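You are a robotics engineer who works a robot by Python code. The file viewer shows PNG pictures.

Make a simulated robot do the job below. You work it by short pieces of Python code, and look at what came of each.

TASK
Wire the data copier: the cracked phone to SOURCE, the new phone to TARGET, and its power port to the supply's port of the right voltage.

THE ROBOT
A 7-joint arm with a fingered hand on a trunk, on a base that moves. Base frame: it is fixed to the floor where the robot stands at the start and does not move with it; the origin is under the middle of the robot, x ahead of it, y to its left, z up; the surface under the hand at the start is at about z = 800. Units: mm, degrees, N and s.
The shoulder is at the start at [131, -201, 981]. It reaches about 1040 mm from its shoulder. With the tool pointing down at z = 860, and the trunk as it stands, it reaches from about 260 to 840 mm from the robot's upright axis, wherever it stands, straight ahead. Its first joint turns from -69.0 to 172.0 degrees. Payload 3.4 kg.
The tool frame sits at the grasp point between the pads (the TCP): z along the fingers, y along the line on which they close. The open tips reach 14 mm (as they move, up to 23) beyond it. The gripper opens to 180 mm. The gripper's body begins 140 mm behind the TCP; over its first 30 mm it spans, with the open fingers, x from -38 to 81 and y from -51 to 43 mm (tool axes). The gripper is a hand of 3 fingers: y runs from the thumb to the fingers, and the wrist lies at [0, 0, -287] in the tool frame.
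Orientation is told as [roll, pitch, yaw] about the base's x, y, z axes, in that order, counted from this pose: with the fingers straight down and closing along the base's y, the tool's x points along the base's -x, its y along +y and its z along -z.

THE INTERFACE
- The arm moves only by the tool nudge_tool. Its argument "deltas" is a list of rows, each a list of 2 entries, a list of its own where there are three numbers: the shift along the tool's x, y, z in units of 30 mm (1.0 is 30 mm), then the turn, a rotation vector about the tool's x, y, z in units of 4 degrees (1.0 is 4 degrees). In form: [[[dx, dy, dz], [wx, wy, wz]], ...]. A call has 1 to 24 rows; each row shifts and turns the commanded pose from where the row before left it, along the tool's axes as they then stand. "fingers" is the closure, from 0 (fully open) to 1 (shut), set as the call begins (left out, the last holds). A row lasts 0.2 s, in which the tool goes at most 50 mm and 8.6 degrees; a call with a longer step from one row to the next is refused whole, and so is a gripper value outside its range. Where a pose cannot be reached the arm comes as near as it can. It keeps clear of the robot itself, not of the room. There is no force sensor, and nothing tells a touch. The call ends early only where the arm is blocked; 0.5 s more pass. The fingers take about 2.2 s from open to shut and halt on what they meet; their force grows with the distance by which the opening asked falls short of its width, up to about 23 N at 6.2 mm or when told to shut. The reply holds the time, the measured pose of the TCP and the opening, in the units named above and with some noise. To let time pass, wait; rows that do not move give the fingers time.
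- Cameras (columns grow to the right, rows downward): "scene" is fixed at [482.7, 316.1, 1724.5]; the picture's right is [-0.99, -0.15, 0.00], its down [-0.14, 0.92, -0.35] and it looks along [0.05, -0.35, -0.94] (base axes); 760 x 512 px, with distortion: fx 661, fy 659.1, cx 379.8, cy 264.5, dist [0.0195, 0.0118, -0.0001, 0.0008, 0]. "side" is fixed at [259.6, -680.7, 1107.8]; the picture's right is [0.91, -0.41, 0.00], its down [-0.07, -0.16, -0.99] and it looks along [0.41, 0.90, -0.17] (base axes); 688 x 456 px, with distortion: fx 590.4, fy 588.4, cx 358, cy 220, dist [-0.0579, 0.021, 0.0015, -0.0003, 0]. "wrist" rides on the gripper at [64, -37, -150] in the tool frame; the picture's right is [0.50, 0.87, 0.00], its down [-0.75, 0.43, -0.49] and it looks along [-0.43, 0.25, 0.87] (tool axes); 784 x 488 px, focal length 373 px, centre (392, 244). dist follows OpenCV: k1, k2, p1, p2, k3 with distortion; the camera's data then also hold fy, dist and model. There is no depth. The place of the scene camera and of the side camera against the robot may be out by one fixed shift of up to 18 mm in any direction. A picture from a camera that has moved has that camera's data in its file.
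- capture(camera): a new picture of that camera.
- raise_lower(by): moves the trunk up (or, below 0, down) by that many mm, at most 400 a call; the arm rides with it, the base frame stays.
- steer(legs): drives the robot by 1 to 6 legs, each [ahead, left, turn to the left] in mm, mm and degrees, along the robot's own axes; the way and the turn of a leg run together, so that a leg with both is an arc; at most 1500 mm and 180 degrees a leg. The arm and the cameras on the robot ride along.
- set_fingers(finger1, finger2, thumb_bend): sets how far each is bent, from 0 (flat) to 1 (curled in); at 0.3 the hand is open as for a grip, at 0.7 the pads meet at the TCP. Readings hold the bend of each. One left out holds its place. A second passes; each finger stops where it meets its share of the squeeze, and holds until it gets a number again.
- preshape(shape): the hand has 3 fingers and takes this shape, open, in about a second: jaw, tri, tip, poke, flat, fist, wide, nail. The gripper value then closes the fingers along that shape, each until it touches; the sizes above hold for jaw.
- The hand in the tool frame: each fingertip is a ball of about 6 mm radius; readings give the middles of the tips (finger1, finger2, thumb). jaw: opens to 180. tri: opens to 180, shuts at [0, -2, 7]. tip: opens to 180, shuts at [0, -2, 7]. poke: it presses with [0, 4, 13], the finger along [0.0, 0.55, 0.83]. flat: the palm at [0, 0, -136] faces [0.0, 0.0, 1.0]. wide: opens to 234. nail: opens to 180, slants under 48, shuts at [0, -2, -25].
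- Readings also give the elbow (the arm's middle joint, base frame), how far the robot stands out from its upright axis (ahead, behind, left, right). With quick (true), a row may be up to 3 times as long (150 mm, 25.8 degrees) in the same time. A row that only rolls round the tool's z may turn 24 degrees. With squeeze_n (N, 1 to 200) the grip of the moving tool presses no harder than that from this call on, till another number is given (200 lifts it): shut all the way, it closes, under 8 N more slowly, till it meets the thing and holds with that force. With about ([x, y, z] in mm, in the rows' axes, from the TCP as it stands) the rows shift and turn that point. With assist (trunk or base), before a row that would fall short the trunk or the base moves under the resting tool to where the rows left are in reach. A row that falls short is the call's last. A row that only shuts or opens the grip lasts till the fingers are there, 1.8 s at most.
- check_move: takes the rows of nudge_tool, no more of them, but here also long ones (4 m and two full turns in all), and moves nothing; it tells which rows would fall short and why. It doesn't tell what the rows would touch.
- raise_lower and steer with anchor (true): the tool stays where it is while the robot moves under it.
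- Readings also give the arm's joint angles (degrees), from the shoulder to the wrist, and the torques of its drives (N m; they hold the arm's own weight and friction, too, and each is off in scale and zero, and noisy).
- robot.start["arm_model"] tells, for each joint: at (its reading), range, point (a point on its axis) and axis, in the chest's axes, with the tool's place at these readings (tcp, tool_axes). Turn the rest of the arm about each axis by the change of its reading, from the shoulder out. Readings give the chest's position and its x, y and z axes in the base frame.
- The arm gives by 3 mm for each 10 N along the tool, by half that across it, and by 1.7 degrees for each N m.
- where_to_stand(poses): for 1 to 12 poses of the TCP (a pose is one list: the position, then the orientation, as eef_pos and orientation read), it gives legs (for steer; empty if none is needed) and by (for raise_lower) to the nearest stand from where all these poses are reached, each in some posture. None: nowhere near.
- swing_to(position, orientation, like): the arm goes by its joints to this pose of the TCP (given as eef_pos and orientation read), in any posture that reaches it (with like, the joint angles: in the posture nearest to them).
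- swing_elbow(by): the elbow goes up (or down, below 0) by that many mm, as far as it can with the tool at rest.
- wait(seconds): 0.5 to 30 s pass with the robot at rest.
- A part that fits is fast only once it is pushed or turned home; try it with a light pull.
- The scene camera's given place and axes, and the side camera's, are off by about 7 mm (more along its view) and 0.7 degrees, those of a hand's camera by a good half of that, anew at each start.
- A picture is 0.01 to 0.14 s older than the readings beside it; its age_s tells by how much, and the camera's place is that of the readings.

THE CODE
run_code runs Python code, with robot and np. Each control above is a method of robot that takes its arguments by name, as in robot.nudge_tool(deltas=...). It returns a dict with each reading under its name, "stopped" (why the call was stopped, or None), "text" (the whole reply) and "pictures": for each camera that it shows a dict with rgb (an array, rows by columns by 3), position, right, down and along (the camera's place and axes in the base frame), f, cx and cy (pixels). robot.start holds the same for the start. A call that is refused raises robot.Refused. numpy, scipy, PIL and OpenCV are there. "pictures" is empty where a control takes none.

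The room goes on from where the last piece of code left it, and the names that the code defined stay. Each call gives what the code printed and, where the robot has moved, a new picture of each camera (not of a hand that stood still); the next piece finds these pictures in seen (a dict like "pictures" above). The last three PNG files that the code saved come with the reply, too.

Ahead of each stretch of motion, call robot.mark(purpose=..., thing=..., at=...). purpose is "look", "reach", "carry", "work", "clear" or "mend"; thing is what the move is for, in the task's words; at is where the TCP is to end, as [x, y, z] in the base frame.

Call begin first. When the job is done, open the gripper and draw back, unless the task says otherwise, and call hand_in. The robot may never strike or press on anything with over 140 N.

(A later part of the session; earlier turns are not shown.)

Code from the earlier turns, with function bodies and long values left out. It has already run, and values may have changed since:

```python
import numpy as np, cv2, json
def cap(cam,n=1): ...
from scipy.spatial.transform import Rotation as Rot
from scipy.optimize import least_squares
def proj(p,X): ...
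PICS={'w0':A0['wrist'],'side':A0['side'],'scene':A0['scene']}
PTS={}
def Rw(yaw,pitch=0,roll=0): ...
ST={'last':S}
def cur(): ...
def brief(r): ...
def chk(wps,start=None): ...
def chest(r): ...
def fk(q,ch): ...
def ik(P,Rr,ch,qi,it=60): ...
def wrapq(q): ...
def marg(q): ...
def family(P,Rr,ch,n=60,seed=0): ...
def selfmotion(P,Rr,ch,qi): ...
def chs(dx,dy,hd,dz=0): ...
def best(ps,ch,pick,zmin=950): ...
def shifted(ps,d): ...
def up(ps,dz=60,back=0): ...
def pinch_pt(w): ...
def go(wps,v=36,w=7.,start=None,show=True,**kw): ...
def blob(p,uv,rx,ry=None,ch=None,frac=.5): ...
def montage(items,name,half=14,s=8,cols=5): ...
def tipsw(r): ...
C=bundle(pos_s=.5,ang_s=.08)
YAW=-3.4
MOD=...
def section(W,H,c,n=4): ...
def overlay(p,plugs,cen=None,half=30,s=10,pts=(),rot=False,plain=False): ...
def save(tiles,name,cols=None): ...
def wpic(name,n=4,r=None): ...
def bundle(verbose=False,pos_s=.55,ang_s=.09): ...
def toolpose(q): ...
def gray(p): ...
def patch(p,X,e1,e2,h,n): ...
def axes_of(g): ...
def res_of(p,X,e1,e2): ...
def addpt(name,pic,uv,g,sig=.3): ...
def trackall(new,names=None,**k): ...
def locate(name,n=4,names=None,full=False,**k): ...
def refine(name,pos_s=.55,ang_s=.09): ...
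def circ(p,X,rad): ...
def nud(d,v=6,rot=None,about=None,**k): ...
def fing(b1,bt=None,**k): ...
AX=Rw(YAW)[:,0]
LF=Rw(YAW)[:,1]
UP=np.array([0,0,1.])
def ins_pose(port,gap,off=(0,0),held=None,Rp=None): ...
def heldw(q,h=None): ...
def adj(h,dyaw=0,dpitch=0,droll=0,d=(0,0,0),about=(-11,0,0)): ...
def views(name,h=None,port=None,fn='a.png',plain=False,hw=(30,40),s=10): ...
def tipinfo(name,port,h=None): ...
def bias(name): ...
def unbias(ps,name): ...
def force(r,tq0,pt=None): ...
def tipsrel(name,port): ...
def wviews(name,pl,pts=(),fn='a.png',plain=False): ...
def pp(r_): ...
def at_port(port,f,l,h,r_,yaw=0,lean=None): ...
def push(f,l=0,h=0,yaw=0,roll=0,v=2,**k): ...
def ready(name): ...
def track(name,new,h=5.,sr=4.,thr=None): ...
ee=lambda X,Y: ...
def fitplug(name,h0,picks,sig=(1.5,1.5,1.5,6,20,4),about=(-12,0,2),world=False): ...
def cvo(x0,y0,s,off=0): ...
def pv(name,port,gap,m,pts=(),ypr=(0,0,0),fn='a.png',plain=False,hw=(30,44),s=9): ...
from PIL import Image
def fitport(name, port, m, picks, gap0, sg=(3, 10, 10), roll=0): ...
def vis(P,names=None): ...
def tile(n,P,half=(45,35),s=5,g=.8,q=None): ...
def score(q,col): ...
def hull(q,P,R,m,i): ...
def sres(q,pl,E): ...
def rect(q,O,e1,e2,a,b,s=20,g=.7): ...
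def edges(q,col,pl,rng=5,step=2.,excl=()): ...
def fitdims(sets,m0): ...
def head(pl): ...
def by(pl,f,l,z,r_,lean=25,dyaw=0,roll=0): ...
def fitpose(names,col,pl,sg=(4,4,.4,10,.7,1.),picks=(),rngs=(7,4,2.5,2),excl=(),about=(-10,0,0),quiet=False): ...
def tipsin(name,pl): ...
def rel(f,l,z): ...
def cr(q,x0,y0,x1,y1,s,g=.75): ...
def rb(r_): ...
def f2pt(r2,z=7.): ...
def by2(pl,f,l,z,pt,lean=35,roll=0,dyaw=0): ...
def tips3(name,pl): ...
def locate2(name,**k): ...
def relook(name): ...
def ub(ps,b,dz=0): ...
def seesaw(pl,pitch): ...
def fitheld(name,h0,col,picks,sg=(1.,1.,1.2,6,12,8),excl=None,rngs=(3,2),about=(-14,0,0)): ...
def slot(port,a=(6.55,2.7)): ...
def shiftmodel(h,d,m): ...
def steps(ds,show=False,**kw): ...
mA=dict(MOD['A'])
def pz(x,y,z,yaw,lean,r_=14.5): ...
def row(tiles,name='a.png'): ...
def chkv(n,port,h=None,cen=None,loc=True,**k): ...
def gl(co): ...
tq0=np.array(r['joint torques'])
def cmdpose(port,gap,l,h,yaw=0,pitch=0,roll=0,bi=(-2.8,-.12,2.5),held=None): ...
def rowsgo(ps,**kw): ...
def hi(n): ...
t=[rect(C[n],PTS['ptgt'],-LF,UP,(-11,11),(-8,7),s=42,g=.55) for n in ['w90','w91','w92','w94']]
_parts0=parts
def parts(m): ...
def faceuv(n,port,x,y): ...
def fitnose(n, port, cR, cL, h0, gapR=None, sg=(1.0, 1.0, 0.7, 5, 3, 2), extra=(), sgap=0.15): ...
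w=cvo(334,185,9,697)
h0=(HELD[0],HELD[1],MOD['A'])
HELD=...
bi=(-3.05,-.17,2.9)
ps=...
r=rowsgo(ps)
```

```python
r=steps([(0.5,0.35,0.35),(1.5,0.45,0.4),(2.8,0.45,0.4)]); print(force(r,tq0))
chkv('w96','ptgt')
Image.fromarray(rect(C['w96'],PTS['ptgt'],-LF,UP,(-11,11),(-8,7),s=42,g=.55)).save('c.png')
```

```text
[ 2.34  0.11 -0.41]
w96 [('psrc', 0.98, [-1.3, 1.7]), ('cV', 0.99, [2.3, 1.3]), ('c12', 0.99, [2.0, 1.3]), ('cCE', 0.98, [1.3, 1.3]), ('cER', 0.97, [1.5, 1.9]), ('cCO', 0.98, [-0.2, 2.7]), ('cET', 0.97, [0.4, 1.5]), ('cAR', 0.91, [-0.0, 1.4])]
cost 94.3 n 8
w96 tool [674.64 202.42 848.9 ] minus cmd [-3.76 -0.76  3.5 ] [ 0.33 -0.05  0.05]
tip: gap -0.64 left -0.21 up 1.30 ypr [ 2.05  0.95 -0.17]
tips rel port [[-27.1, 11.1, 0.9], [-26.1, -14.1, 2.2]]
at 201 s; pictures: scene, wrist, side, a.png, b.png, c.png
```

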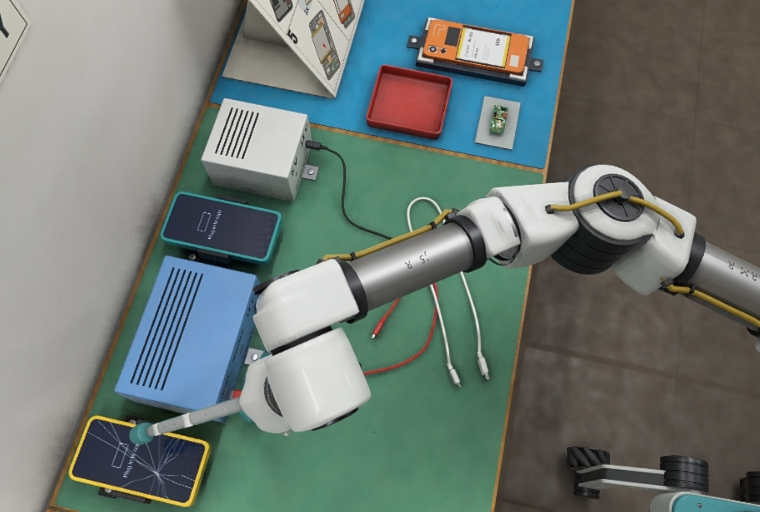

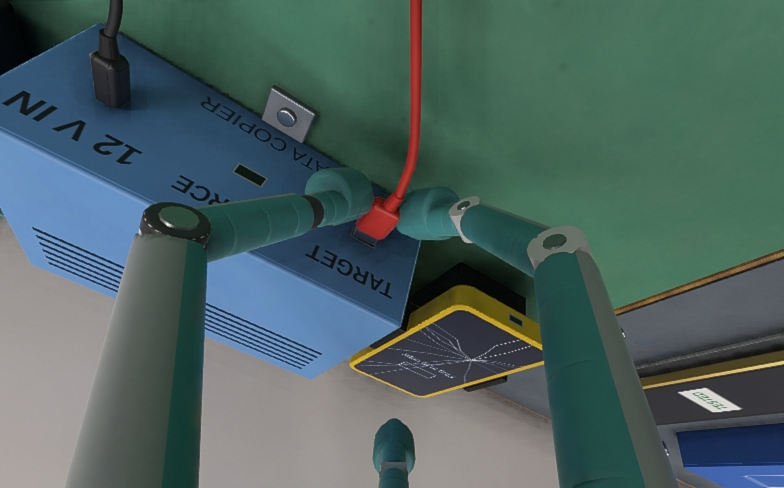

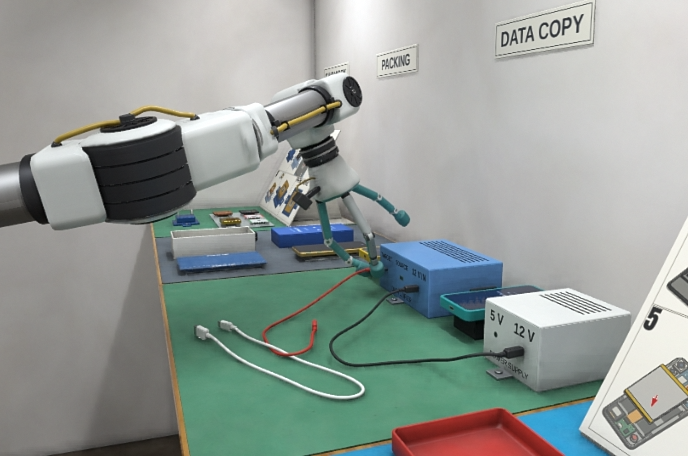

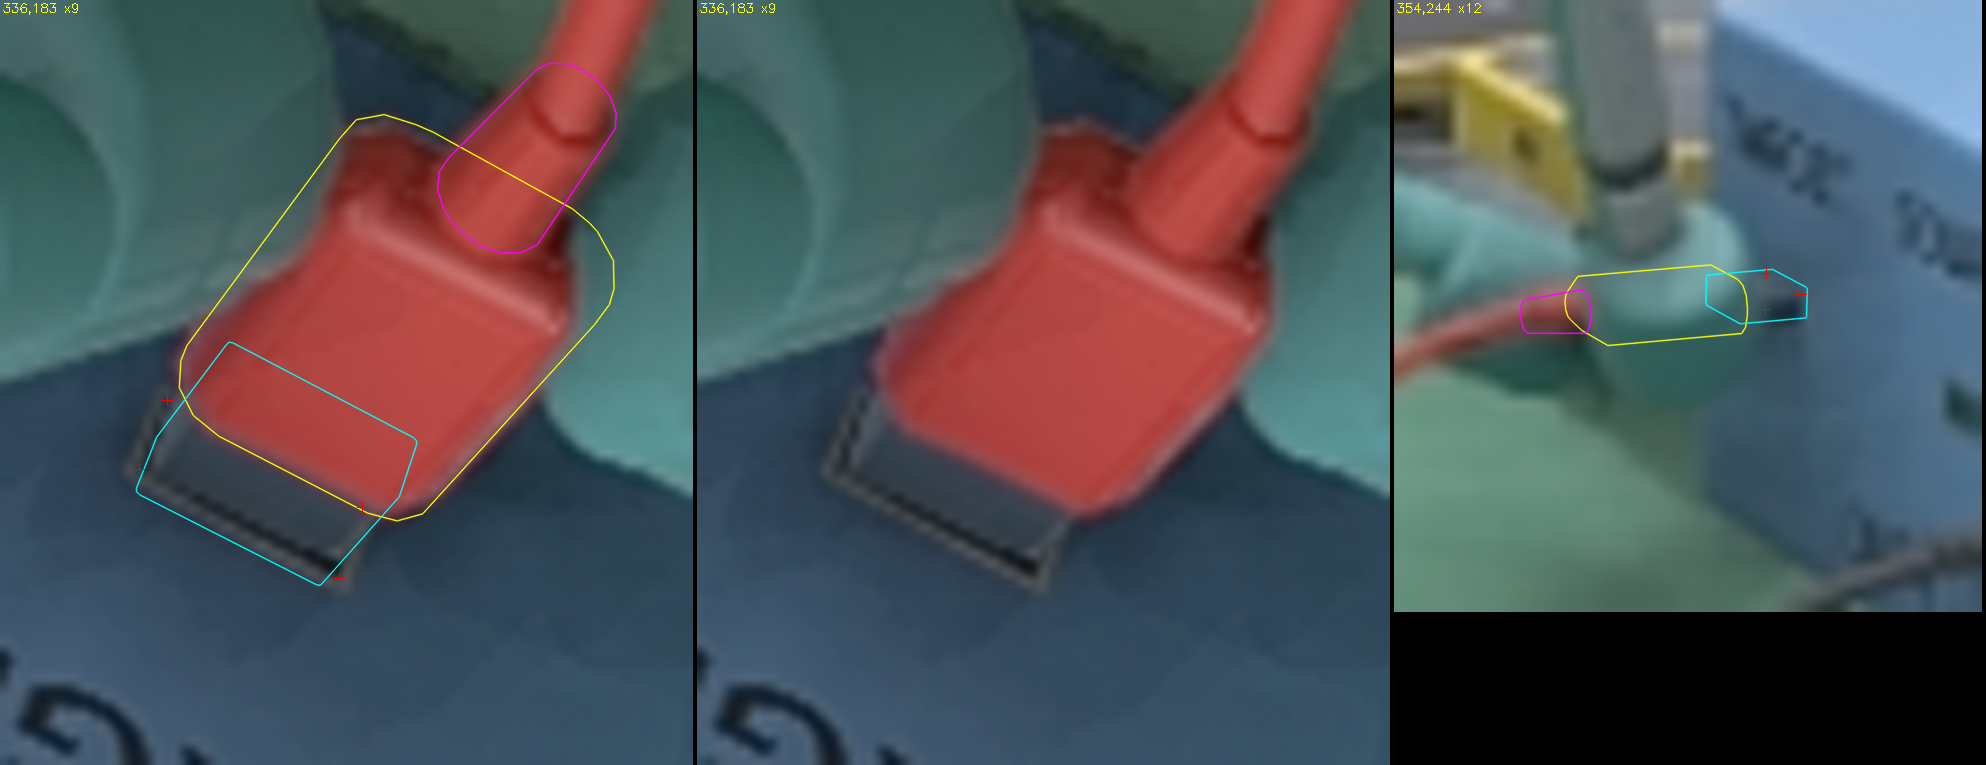

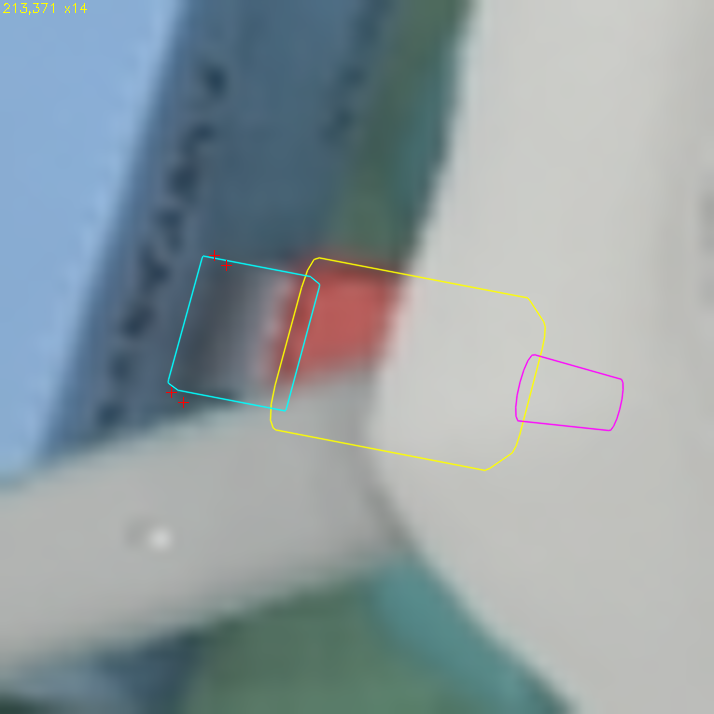

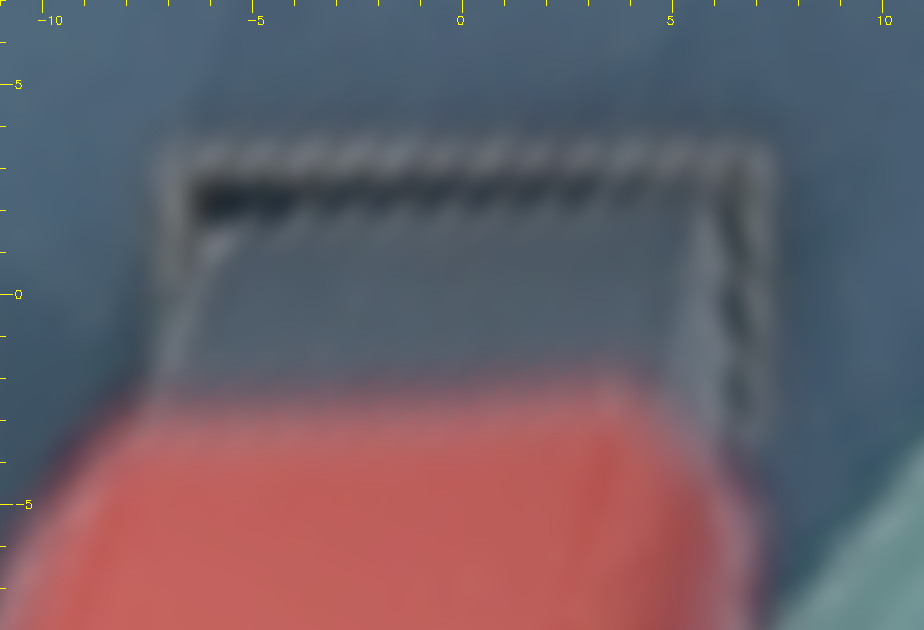

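```python
def planeview(n,h,z,a=(-34,14),b_=(-12,12),s=20,g=.6):
    P,R,m=heldw(C[n],h); return rect(C[n],P+R[:,2]*z,R[:,0],R[:,1],a,b_,s=s,g=g)
def planeview_w(n,pl,z,a=(-34,14),b_=(-12,12),s=20,g=.6):
    P,R,m=pl; return rect(C[n],P+R[:,2]*z,R[:,0],R[:,1],a,b_,s=s,g=g)
g85=(np.array([633.96,277.68,804.9]),Rw(50.98),mA)
save([planeview('w95',HELD,4),planeview('w96',HELD,4),planeview_w('w85',g85,4),planeview_w('w81',(np.array([691.74,209.14,805]),Rw(11.55),mA),4)],'a.png',2)
```

```text
at 201 s; pictures: a.png
```

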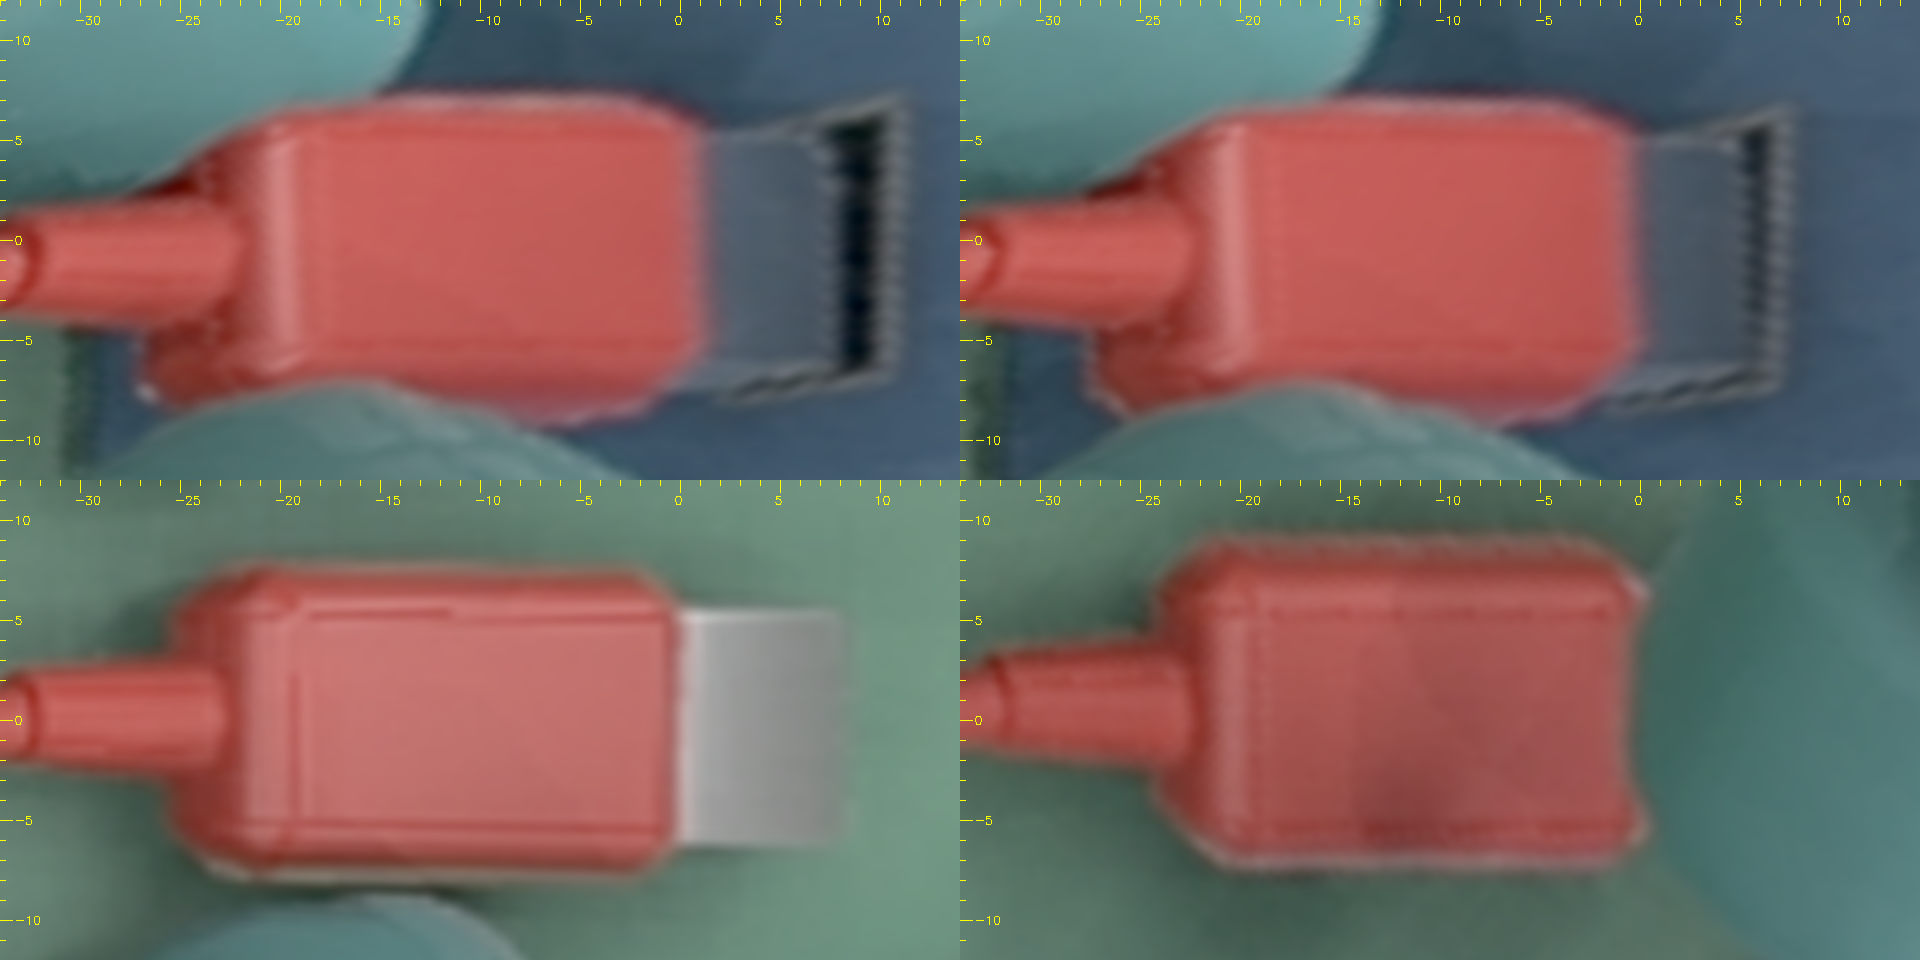

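```python
def turn(f,l,h,yaw=0,pitch=0,roll=0,about=None,base=None):
    P,R=base or ST['cmd']; Bq=Rw(YAW); Q=Bq@Rw(yaw,pitch,roll)@Bq.T
    a=P+R@(HELD[0]+HELD[1][:,0]*HELD[2]['sl']) if about is None else about
    return a+Q@(P-a)+AX*f+LF*l+UP*h,Q@R
ps=[turn(0,0,-0.5,-.8,0,1.8),turn(0.6,0,-1.0,-1.5,0,3),turn(2.2,0,-1.1,-1.5,0,3),turn(4,0,-1.1,-1.5,0,3)]
r=rowsgo(ps); print(force(r,tq0),r['fingertips'])
chkv('w97','ptgt')
Image.fromarray(rect(C['w97'],PTS['ptgt'],-LF,UP,(-11,11),(-8,7),s=42,g=.55)).save('c.png')
```

```text
[ 1.42  0.22 -0.84] [[0.0, 3.9, 7.3], [-117.4, 67.9, -14.0], [0.0, -15.6, 8.5]]
w97 [('psrc', 0.98, [-2.4, 1.2]), ('cV', 0.99, [0.5, 1.1]), ('c12', 0.99, [0.4, 1.0]), ('cCE', 0.94, [0.1, 1.1]), ('cER', 0.97, [0.2, 1.1]), ('cCO', 0.98, [-1.3, 1.8]), ('cDA', 0.89, [-0.1, 1.2]), ('cET', 0.96, [-0.0, 1.2]), ('cAR', 0.9, [-0.2, 1.2])]
cost 92.8 n 9
w97 tool [679.98 202.78 847.2 ] minus cmd [-2.51 -0.57  2.75] [ 0.11  0.19 -0.01]
tip: gap -5.84 left -0.01 up -0.66 ypr [0.54 1.09 2.59]
tips rel port [[-21.2, 7.5, 0.1], [-20.5, -11.9, -1.6]]
at 202 s; pictures: scene, wrist, side, a.png, b.png, c.png
```

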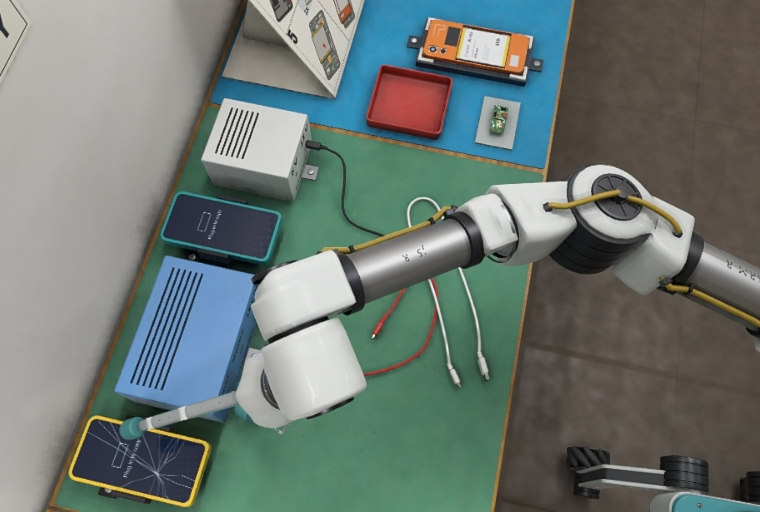

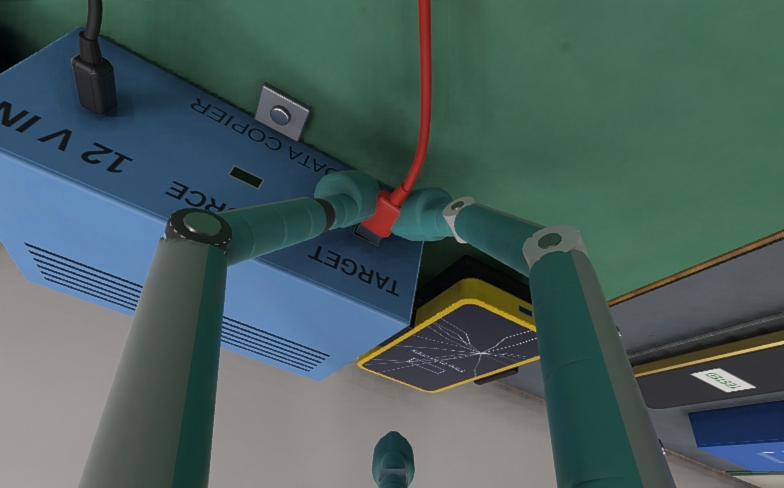

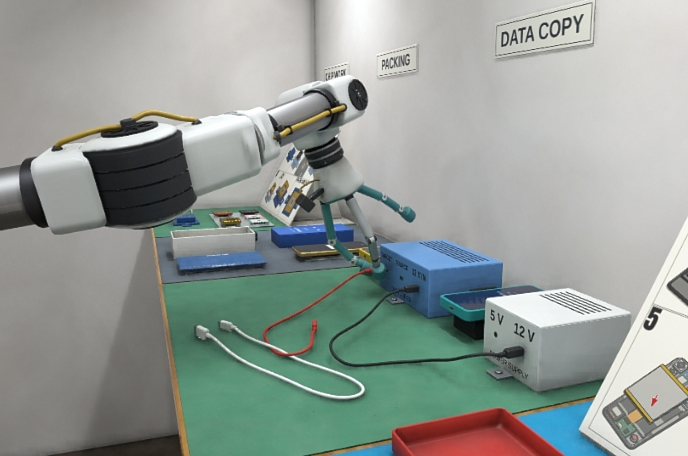

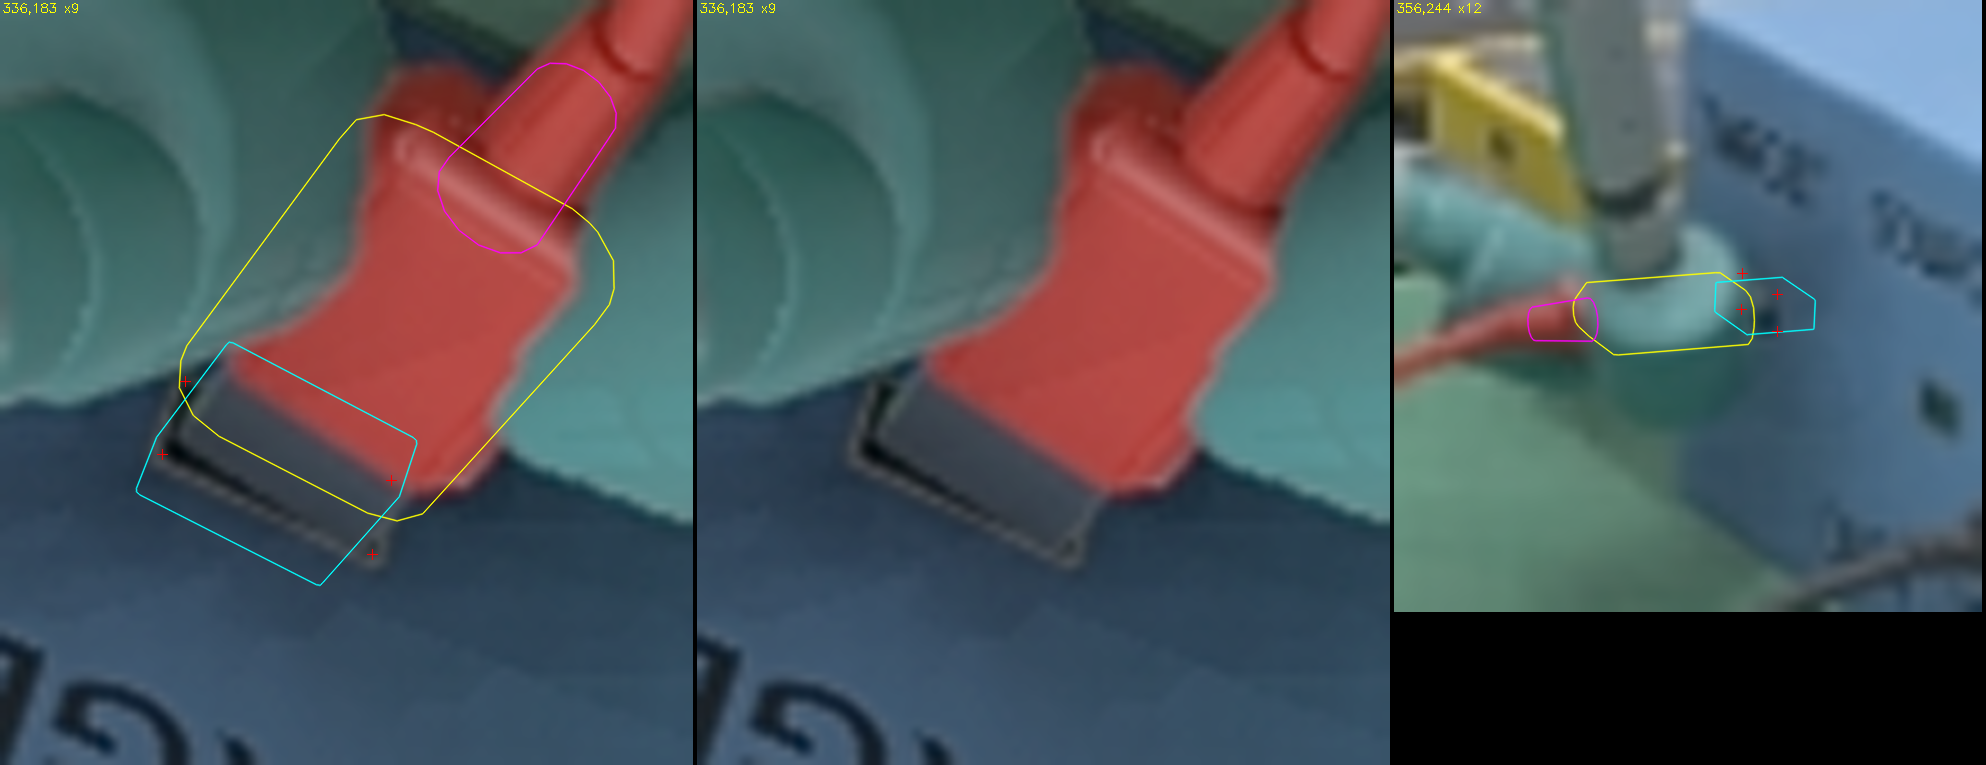

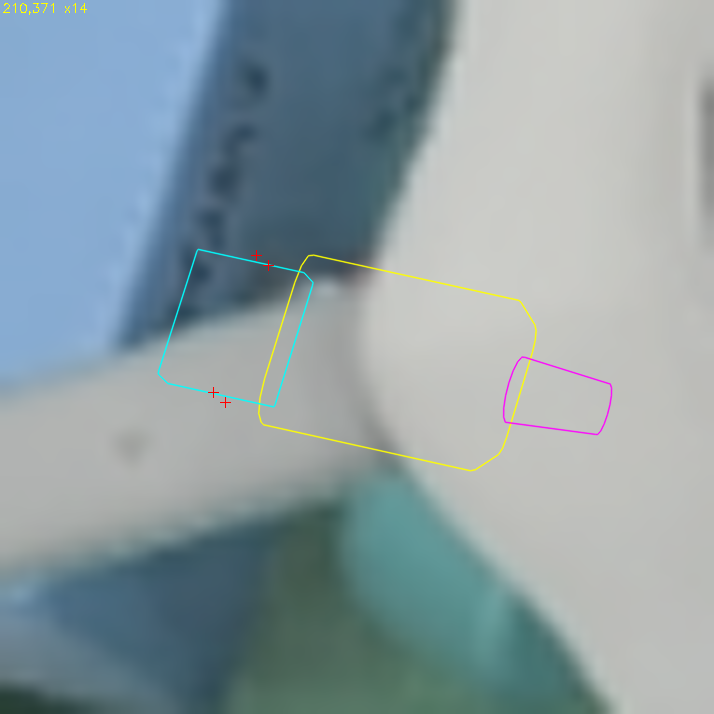

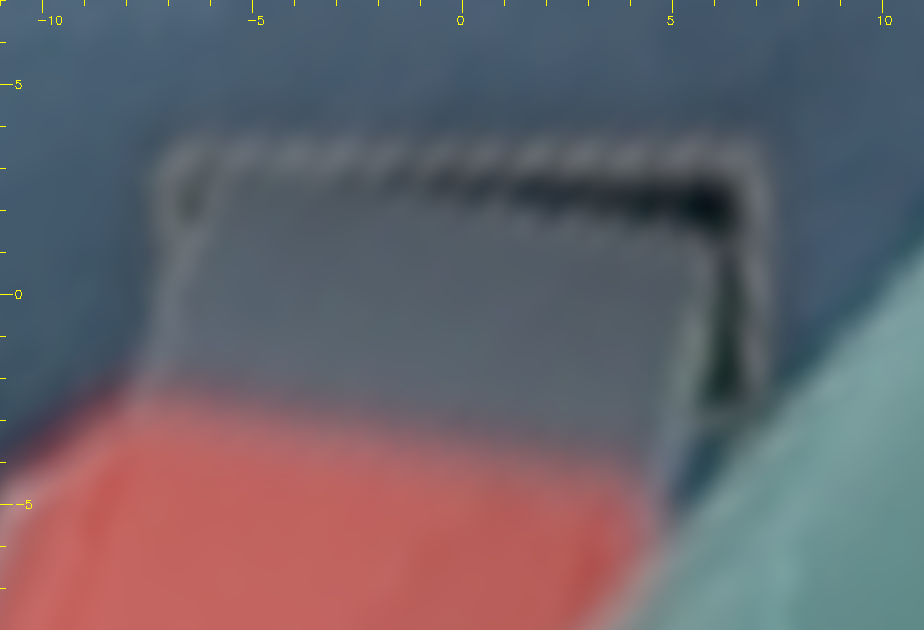

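```python
print(ST['last']['text'])
cap('wrist',1); relook('w97'); q=C['w97']; sq,cq=ready('w97'); s6,c6=ready('w96')
def balls(n,im,x0,y0,s,q=None):
    P,R=toolpose(C[n]); q=q or C[n]; im=im.copy()
    for X in P+PICS[n]['tips'][[0,2]]@R.T:
        u=(proj(q,X)[0]-[x0,y0]+.5)*s; rr=6*q['f']/np.linalg.norm(X-q['position'])*s; cv2.circle(im,(int(u[0]),int(u[1])),int(rr),(255,255,0),1)
    return im
save([balls('w96',cr(C['w96'],300,160,470,265,5.5),300,160,5.5),balls('w97',cr(q,300,160,470,265,5.5),300,160,5.5),balls('w96',cr(s6,335,245,400,290,14),335,245,14,s6),balls('w97',cr(sq,335,245,400,290,14),335,245,14,sq)],'a.png',2)
```

```text
clock: 201.9
eef_pos: [681.5, 203.3, 847.5]
orientation: [1.9, -24.2, -3.3]
grip_width: 3.9
shape: fingers
bend: [0.71, 0.02, 0.67]
fingertips: [[0.0, 3.9, 7.3], [-117.4, 67.9, -14.0], [0.0, -15.6, 8.5]]
joint angles: [120.8, 21.7, -82.0, 57.2, -103.1, 83.6, 128.2]
joint torques: [27.97, -0.03, 8.49, -0.94, 0.17, -0.58, 0.0]
elbow: [293.0, -30.9, 1044.2]
joints allow a turn about the tool's z of: [40.0, -300.0]
trunk travel left (down, up): [-94.0, 448.0]
robot x, y, heading: [-202.0, 285.7, -0.1]
stands out: [997.0, 272.0, 260.0, 394.0]
chest position: [-83.4, 281.4, 988.7]
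chest axes: [[0.9254, 0.0012, -0.379], [0.0001, 1.0, 0.0032], [0.379, -0.003, 0.9254]]
w97 [('psrc', 0.98, [-2.4, 1.2]), ('cV', 0.99, [0.5, 1.1]), ('c12', 0.99, [0.4, 1.0]), ('cCE', 0.94, [0.1, 1.1]), ('cER', 0.97, [0.2, 1.1]), ('cCO', 0.98, [-1.3, 1.8]), ('cDA', 0.89, [-0.1, 1.2]), ('cET', 0.96, [-0.0, 1.2]), ('cAR', 0.9, [-0.2, 1.2])]
cost 92.8 n 9
w97 tool [679.98 202.78 847.2 ] minus cmd [-2.51 -0.57  2.75] [ 0.11  0.19 -0.01]
at 202 s; pictures: a.png
```

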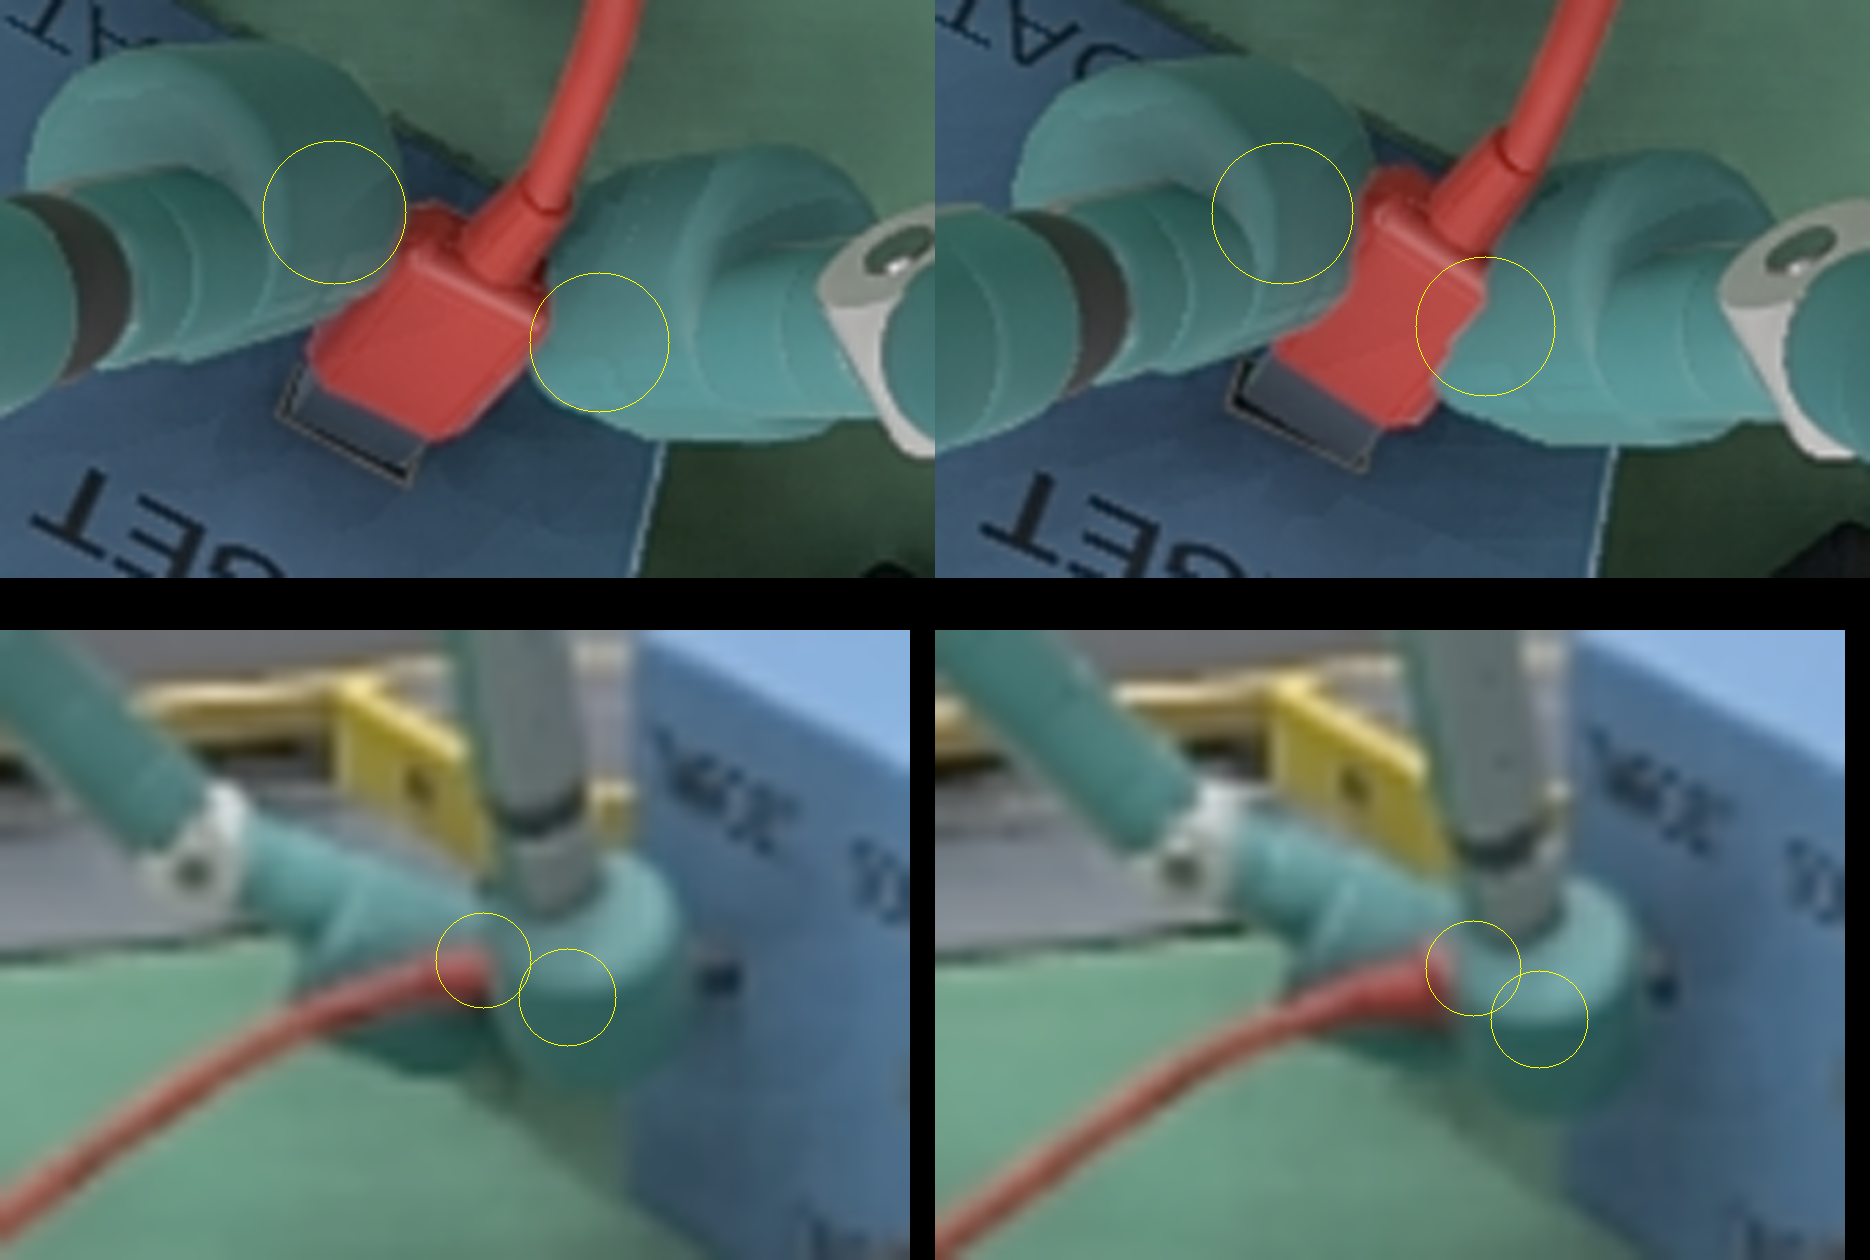

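```python
r=robot.wait(seconds=0.5); ST['last']=r; print(force(r,tq0),r['bend'],r['fingertips'])
chkv('w98','ptgt')
Image.fromarray(rect(C['w98'],PTS['ptgt'],-LF,UP,(-11,11),(-8,7),s=42,g=.55)).save('c.png')
```

```text
[1.48 0.58 0.11] [0.71, 0.0, 0.68] [[-1.4, 6.2, 6.1], [-118.4, 68.9, -16.1], [-0.1, -11.3, 7.4]]
w98 [('psrc', 0.98, [-2.4, 0.9]), ('cV', 1.0, [0.4, 0.9]), ('c12', 0.99, [0.3, 0.8]), ('cCE', 0.93, [0.1, 0.9]), ('cER', 0.96, [0.1, 0.8]), ('cCO', 0.98, [-1.3, 1.6]), ('cDA', 0.94, [-0.1, 1.0]), ('cET', 0.96, [-0.0, 1.0]), ('cAR', 0.9, [-0.2, 1.0])]
cost 92.0 n 9
w98 tool [680.08 202.82 847.19] minus cmd [-2.42 -0.53  2.74] [0.11 0.17 0.  ]
tip: gap -5.93 left 0.04 up -0.66 ypr [0.55 1.07 2.6 ]
tips rel port [[-20.4, 9.8, 1.8], [-20.8, -7.6, -0.4]]
at 203 s; pictures: scene, wrist, side, a.png, b.png, c.png
```

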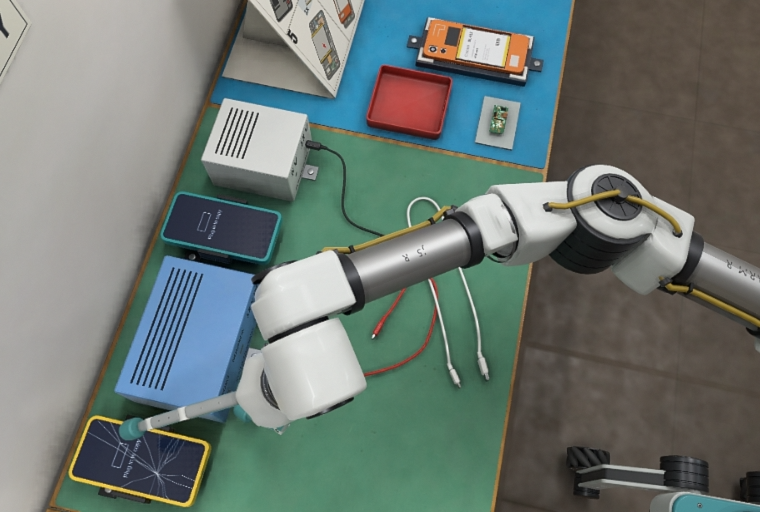

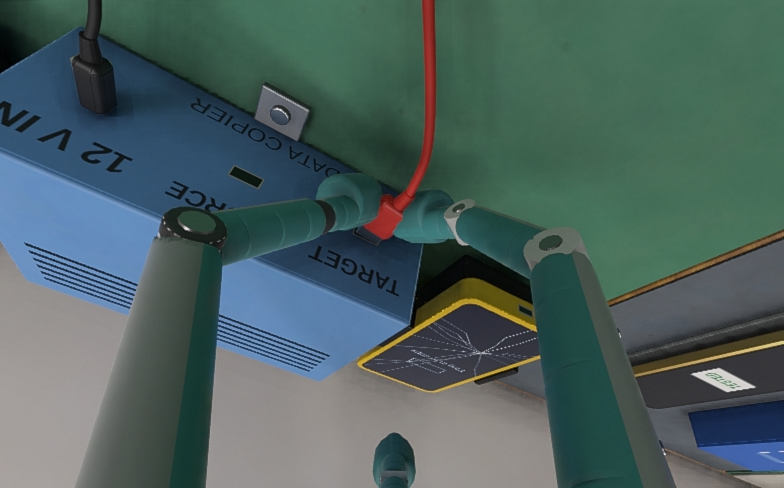

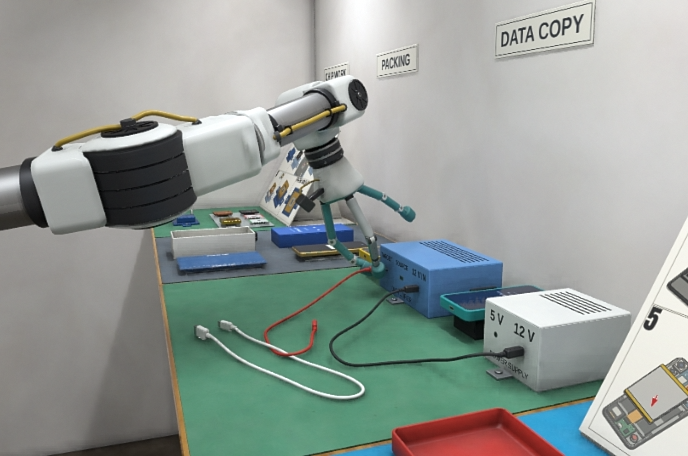

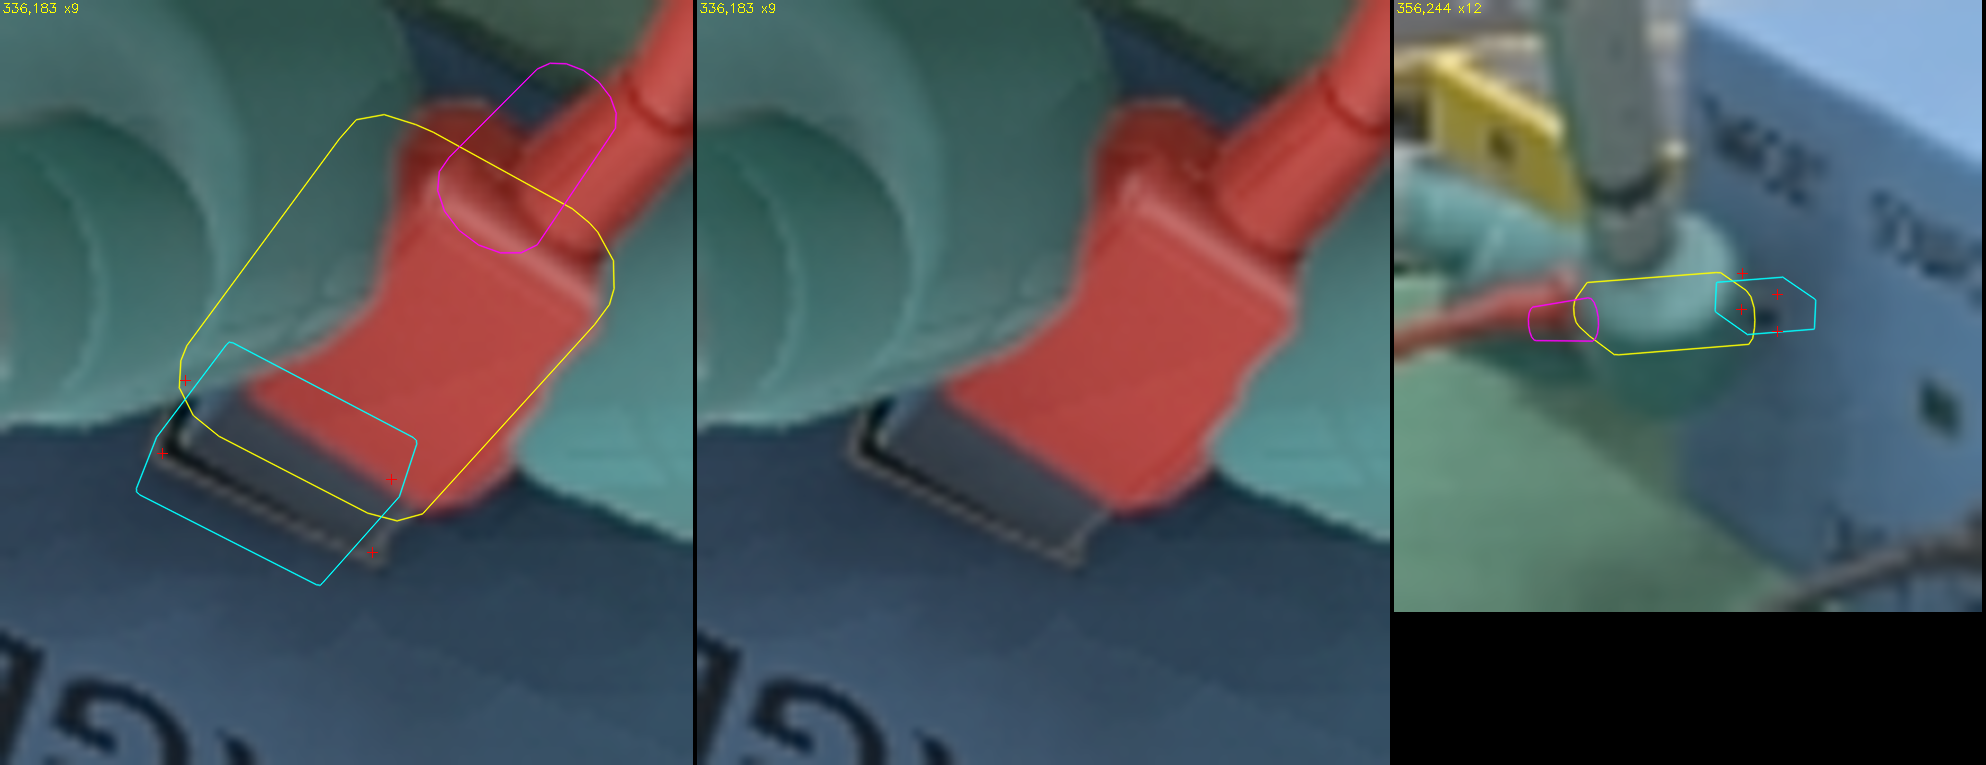

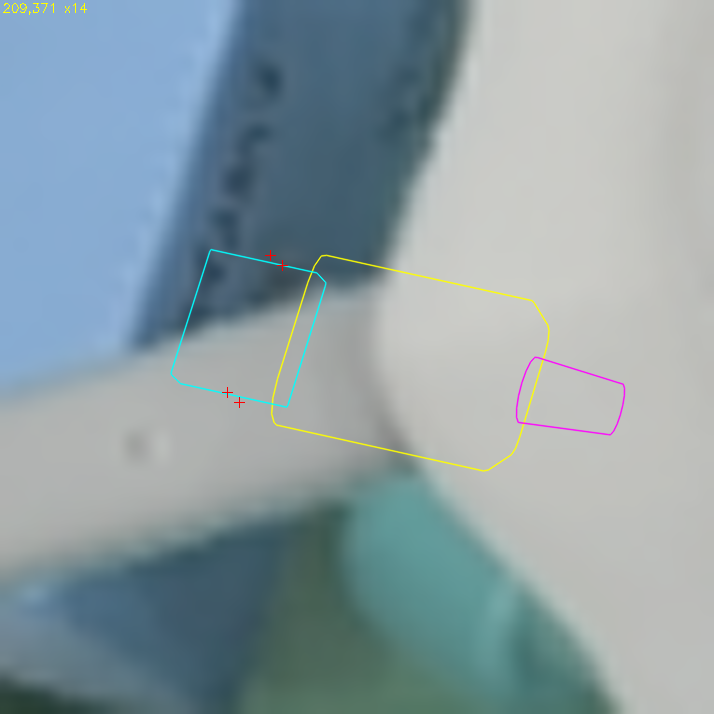

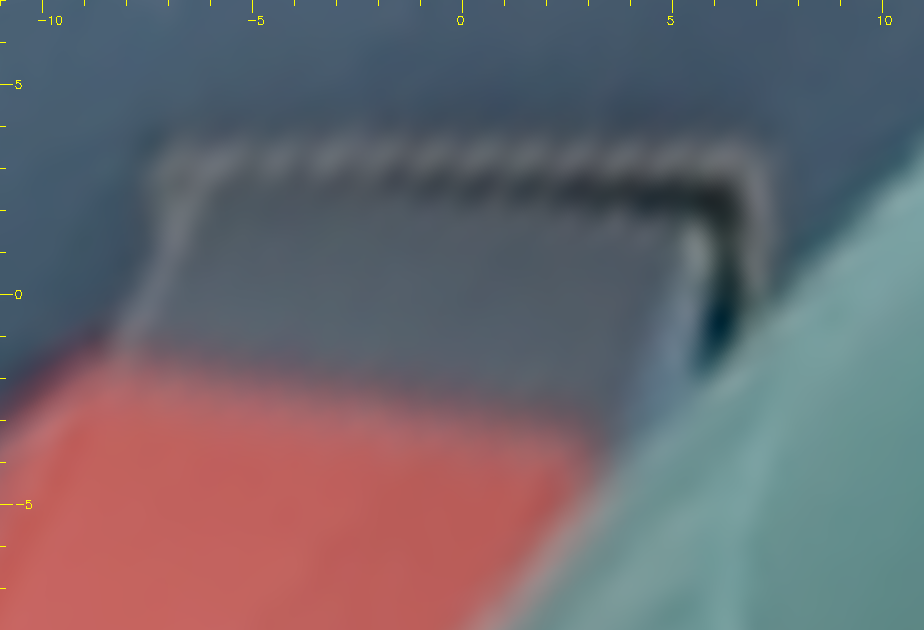

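```python
def fitw(n,pl,picks,sg=(3,3,3,10,10,10),gap=None,port=None,sgap=.2,about=(10,0,0)):
    P0_,R0_,m=pl; ab=np.array(about,float); Bq=Rw(head(pl))
    def mk(x):
        R=Bq@Rw(x[3],x[4],x[5])@Bq.T@R0_; return (P0_+R0_@ab+Bq@x[:3]-R@ab,R,m)
    def f(x):
        P,R,_=mk(x); r=[]
        for q_,pt,uv,s in picks:
            u=proj(C[q_] if isinstance(q_,str) else q_,P+R@np.array(pt,float))[0]; r+=[(u[i]-uv[i])/s for i in (0,1) if uv[i] is not None]
        if gap is not None: r.append((-(P+R[:,0]*m['sl']-PTS[port])@AX-gap)/sgap)
        return np.r_[r,x/np.array(sg)]
    so=least_squares(f,np.zeros(6)); P,R,_=pl2=mk(so.x)
    if port: print('nose',((P+R[:,0]*m['sl']-PTS[port])@Rw(YAW)).round(2),'ypr',Rot.from_matrix(Rw(YAW).T@R).as_euler('ZYX',degrees=True).round(1),'sd',np.sqrt(np.diag(np.linalg.inv(so.jac.T@so.jac))).round(1),'res',so.fun[:-6].round(1))
    return pl2
MOD['A']=dict(MOD['A'],sl=10.0); m=MOD['A']
w=cvo(336,183,9,697); sd=cvo(356,244,12,1394); sq,cq=ready('w98')
pk=[('w98',(-20.5,-5.2,3.5),w(1130,190),.5),('w98',(-20.5,5.2,3.5),w(1290,302),.5),('w98',(0.3,-5.0,4),w(945,392),.6),('w98',(0.3,5.0,4),w(1112,510),.6),('w98',(-29.7,0,2.4),w(1342,118),.6),(sq,(-26,0,0),sd(None,303),.7)]
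g98=fitw('w98',(PTS['ptgt']-AX*10,Rw(YAW-5,5,5),m),pk,port='ptgt',gap=-0.5,sgap=1.5)
P,R=toolpose(C['w98']); T=P+PICS['w98']['tips'][[0,2]]@R.T; print(((T-g98[0])@g98[1]).round(1))
save([planeview_w('w98',g98,4),overlay(C['w98'],[g98],half=(45,30),s=10,pts=slot('ptgt')),overlay(sq,[g98],half=(35,20),s=13)],'a.png',2)
```

```text
nose [0.17 0.19 1.04] ypr [-1.6  1.7  9.6] sd [0.9 0.5 0.8 0.6 0.8 1.9] res [ 0.4 -2.   3.7  0.6  0.3  1.2 -1.9 -0.9 -3.3  1.4  0.6  0.2]
[[-10.8   8.9  -1.3]
 [-10.7  -8.6  -0.7]]
at 203 s; pictures: a.png
```

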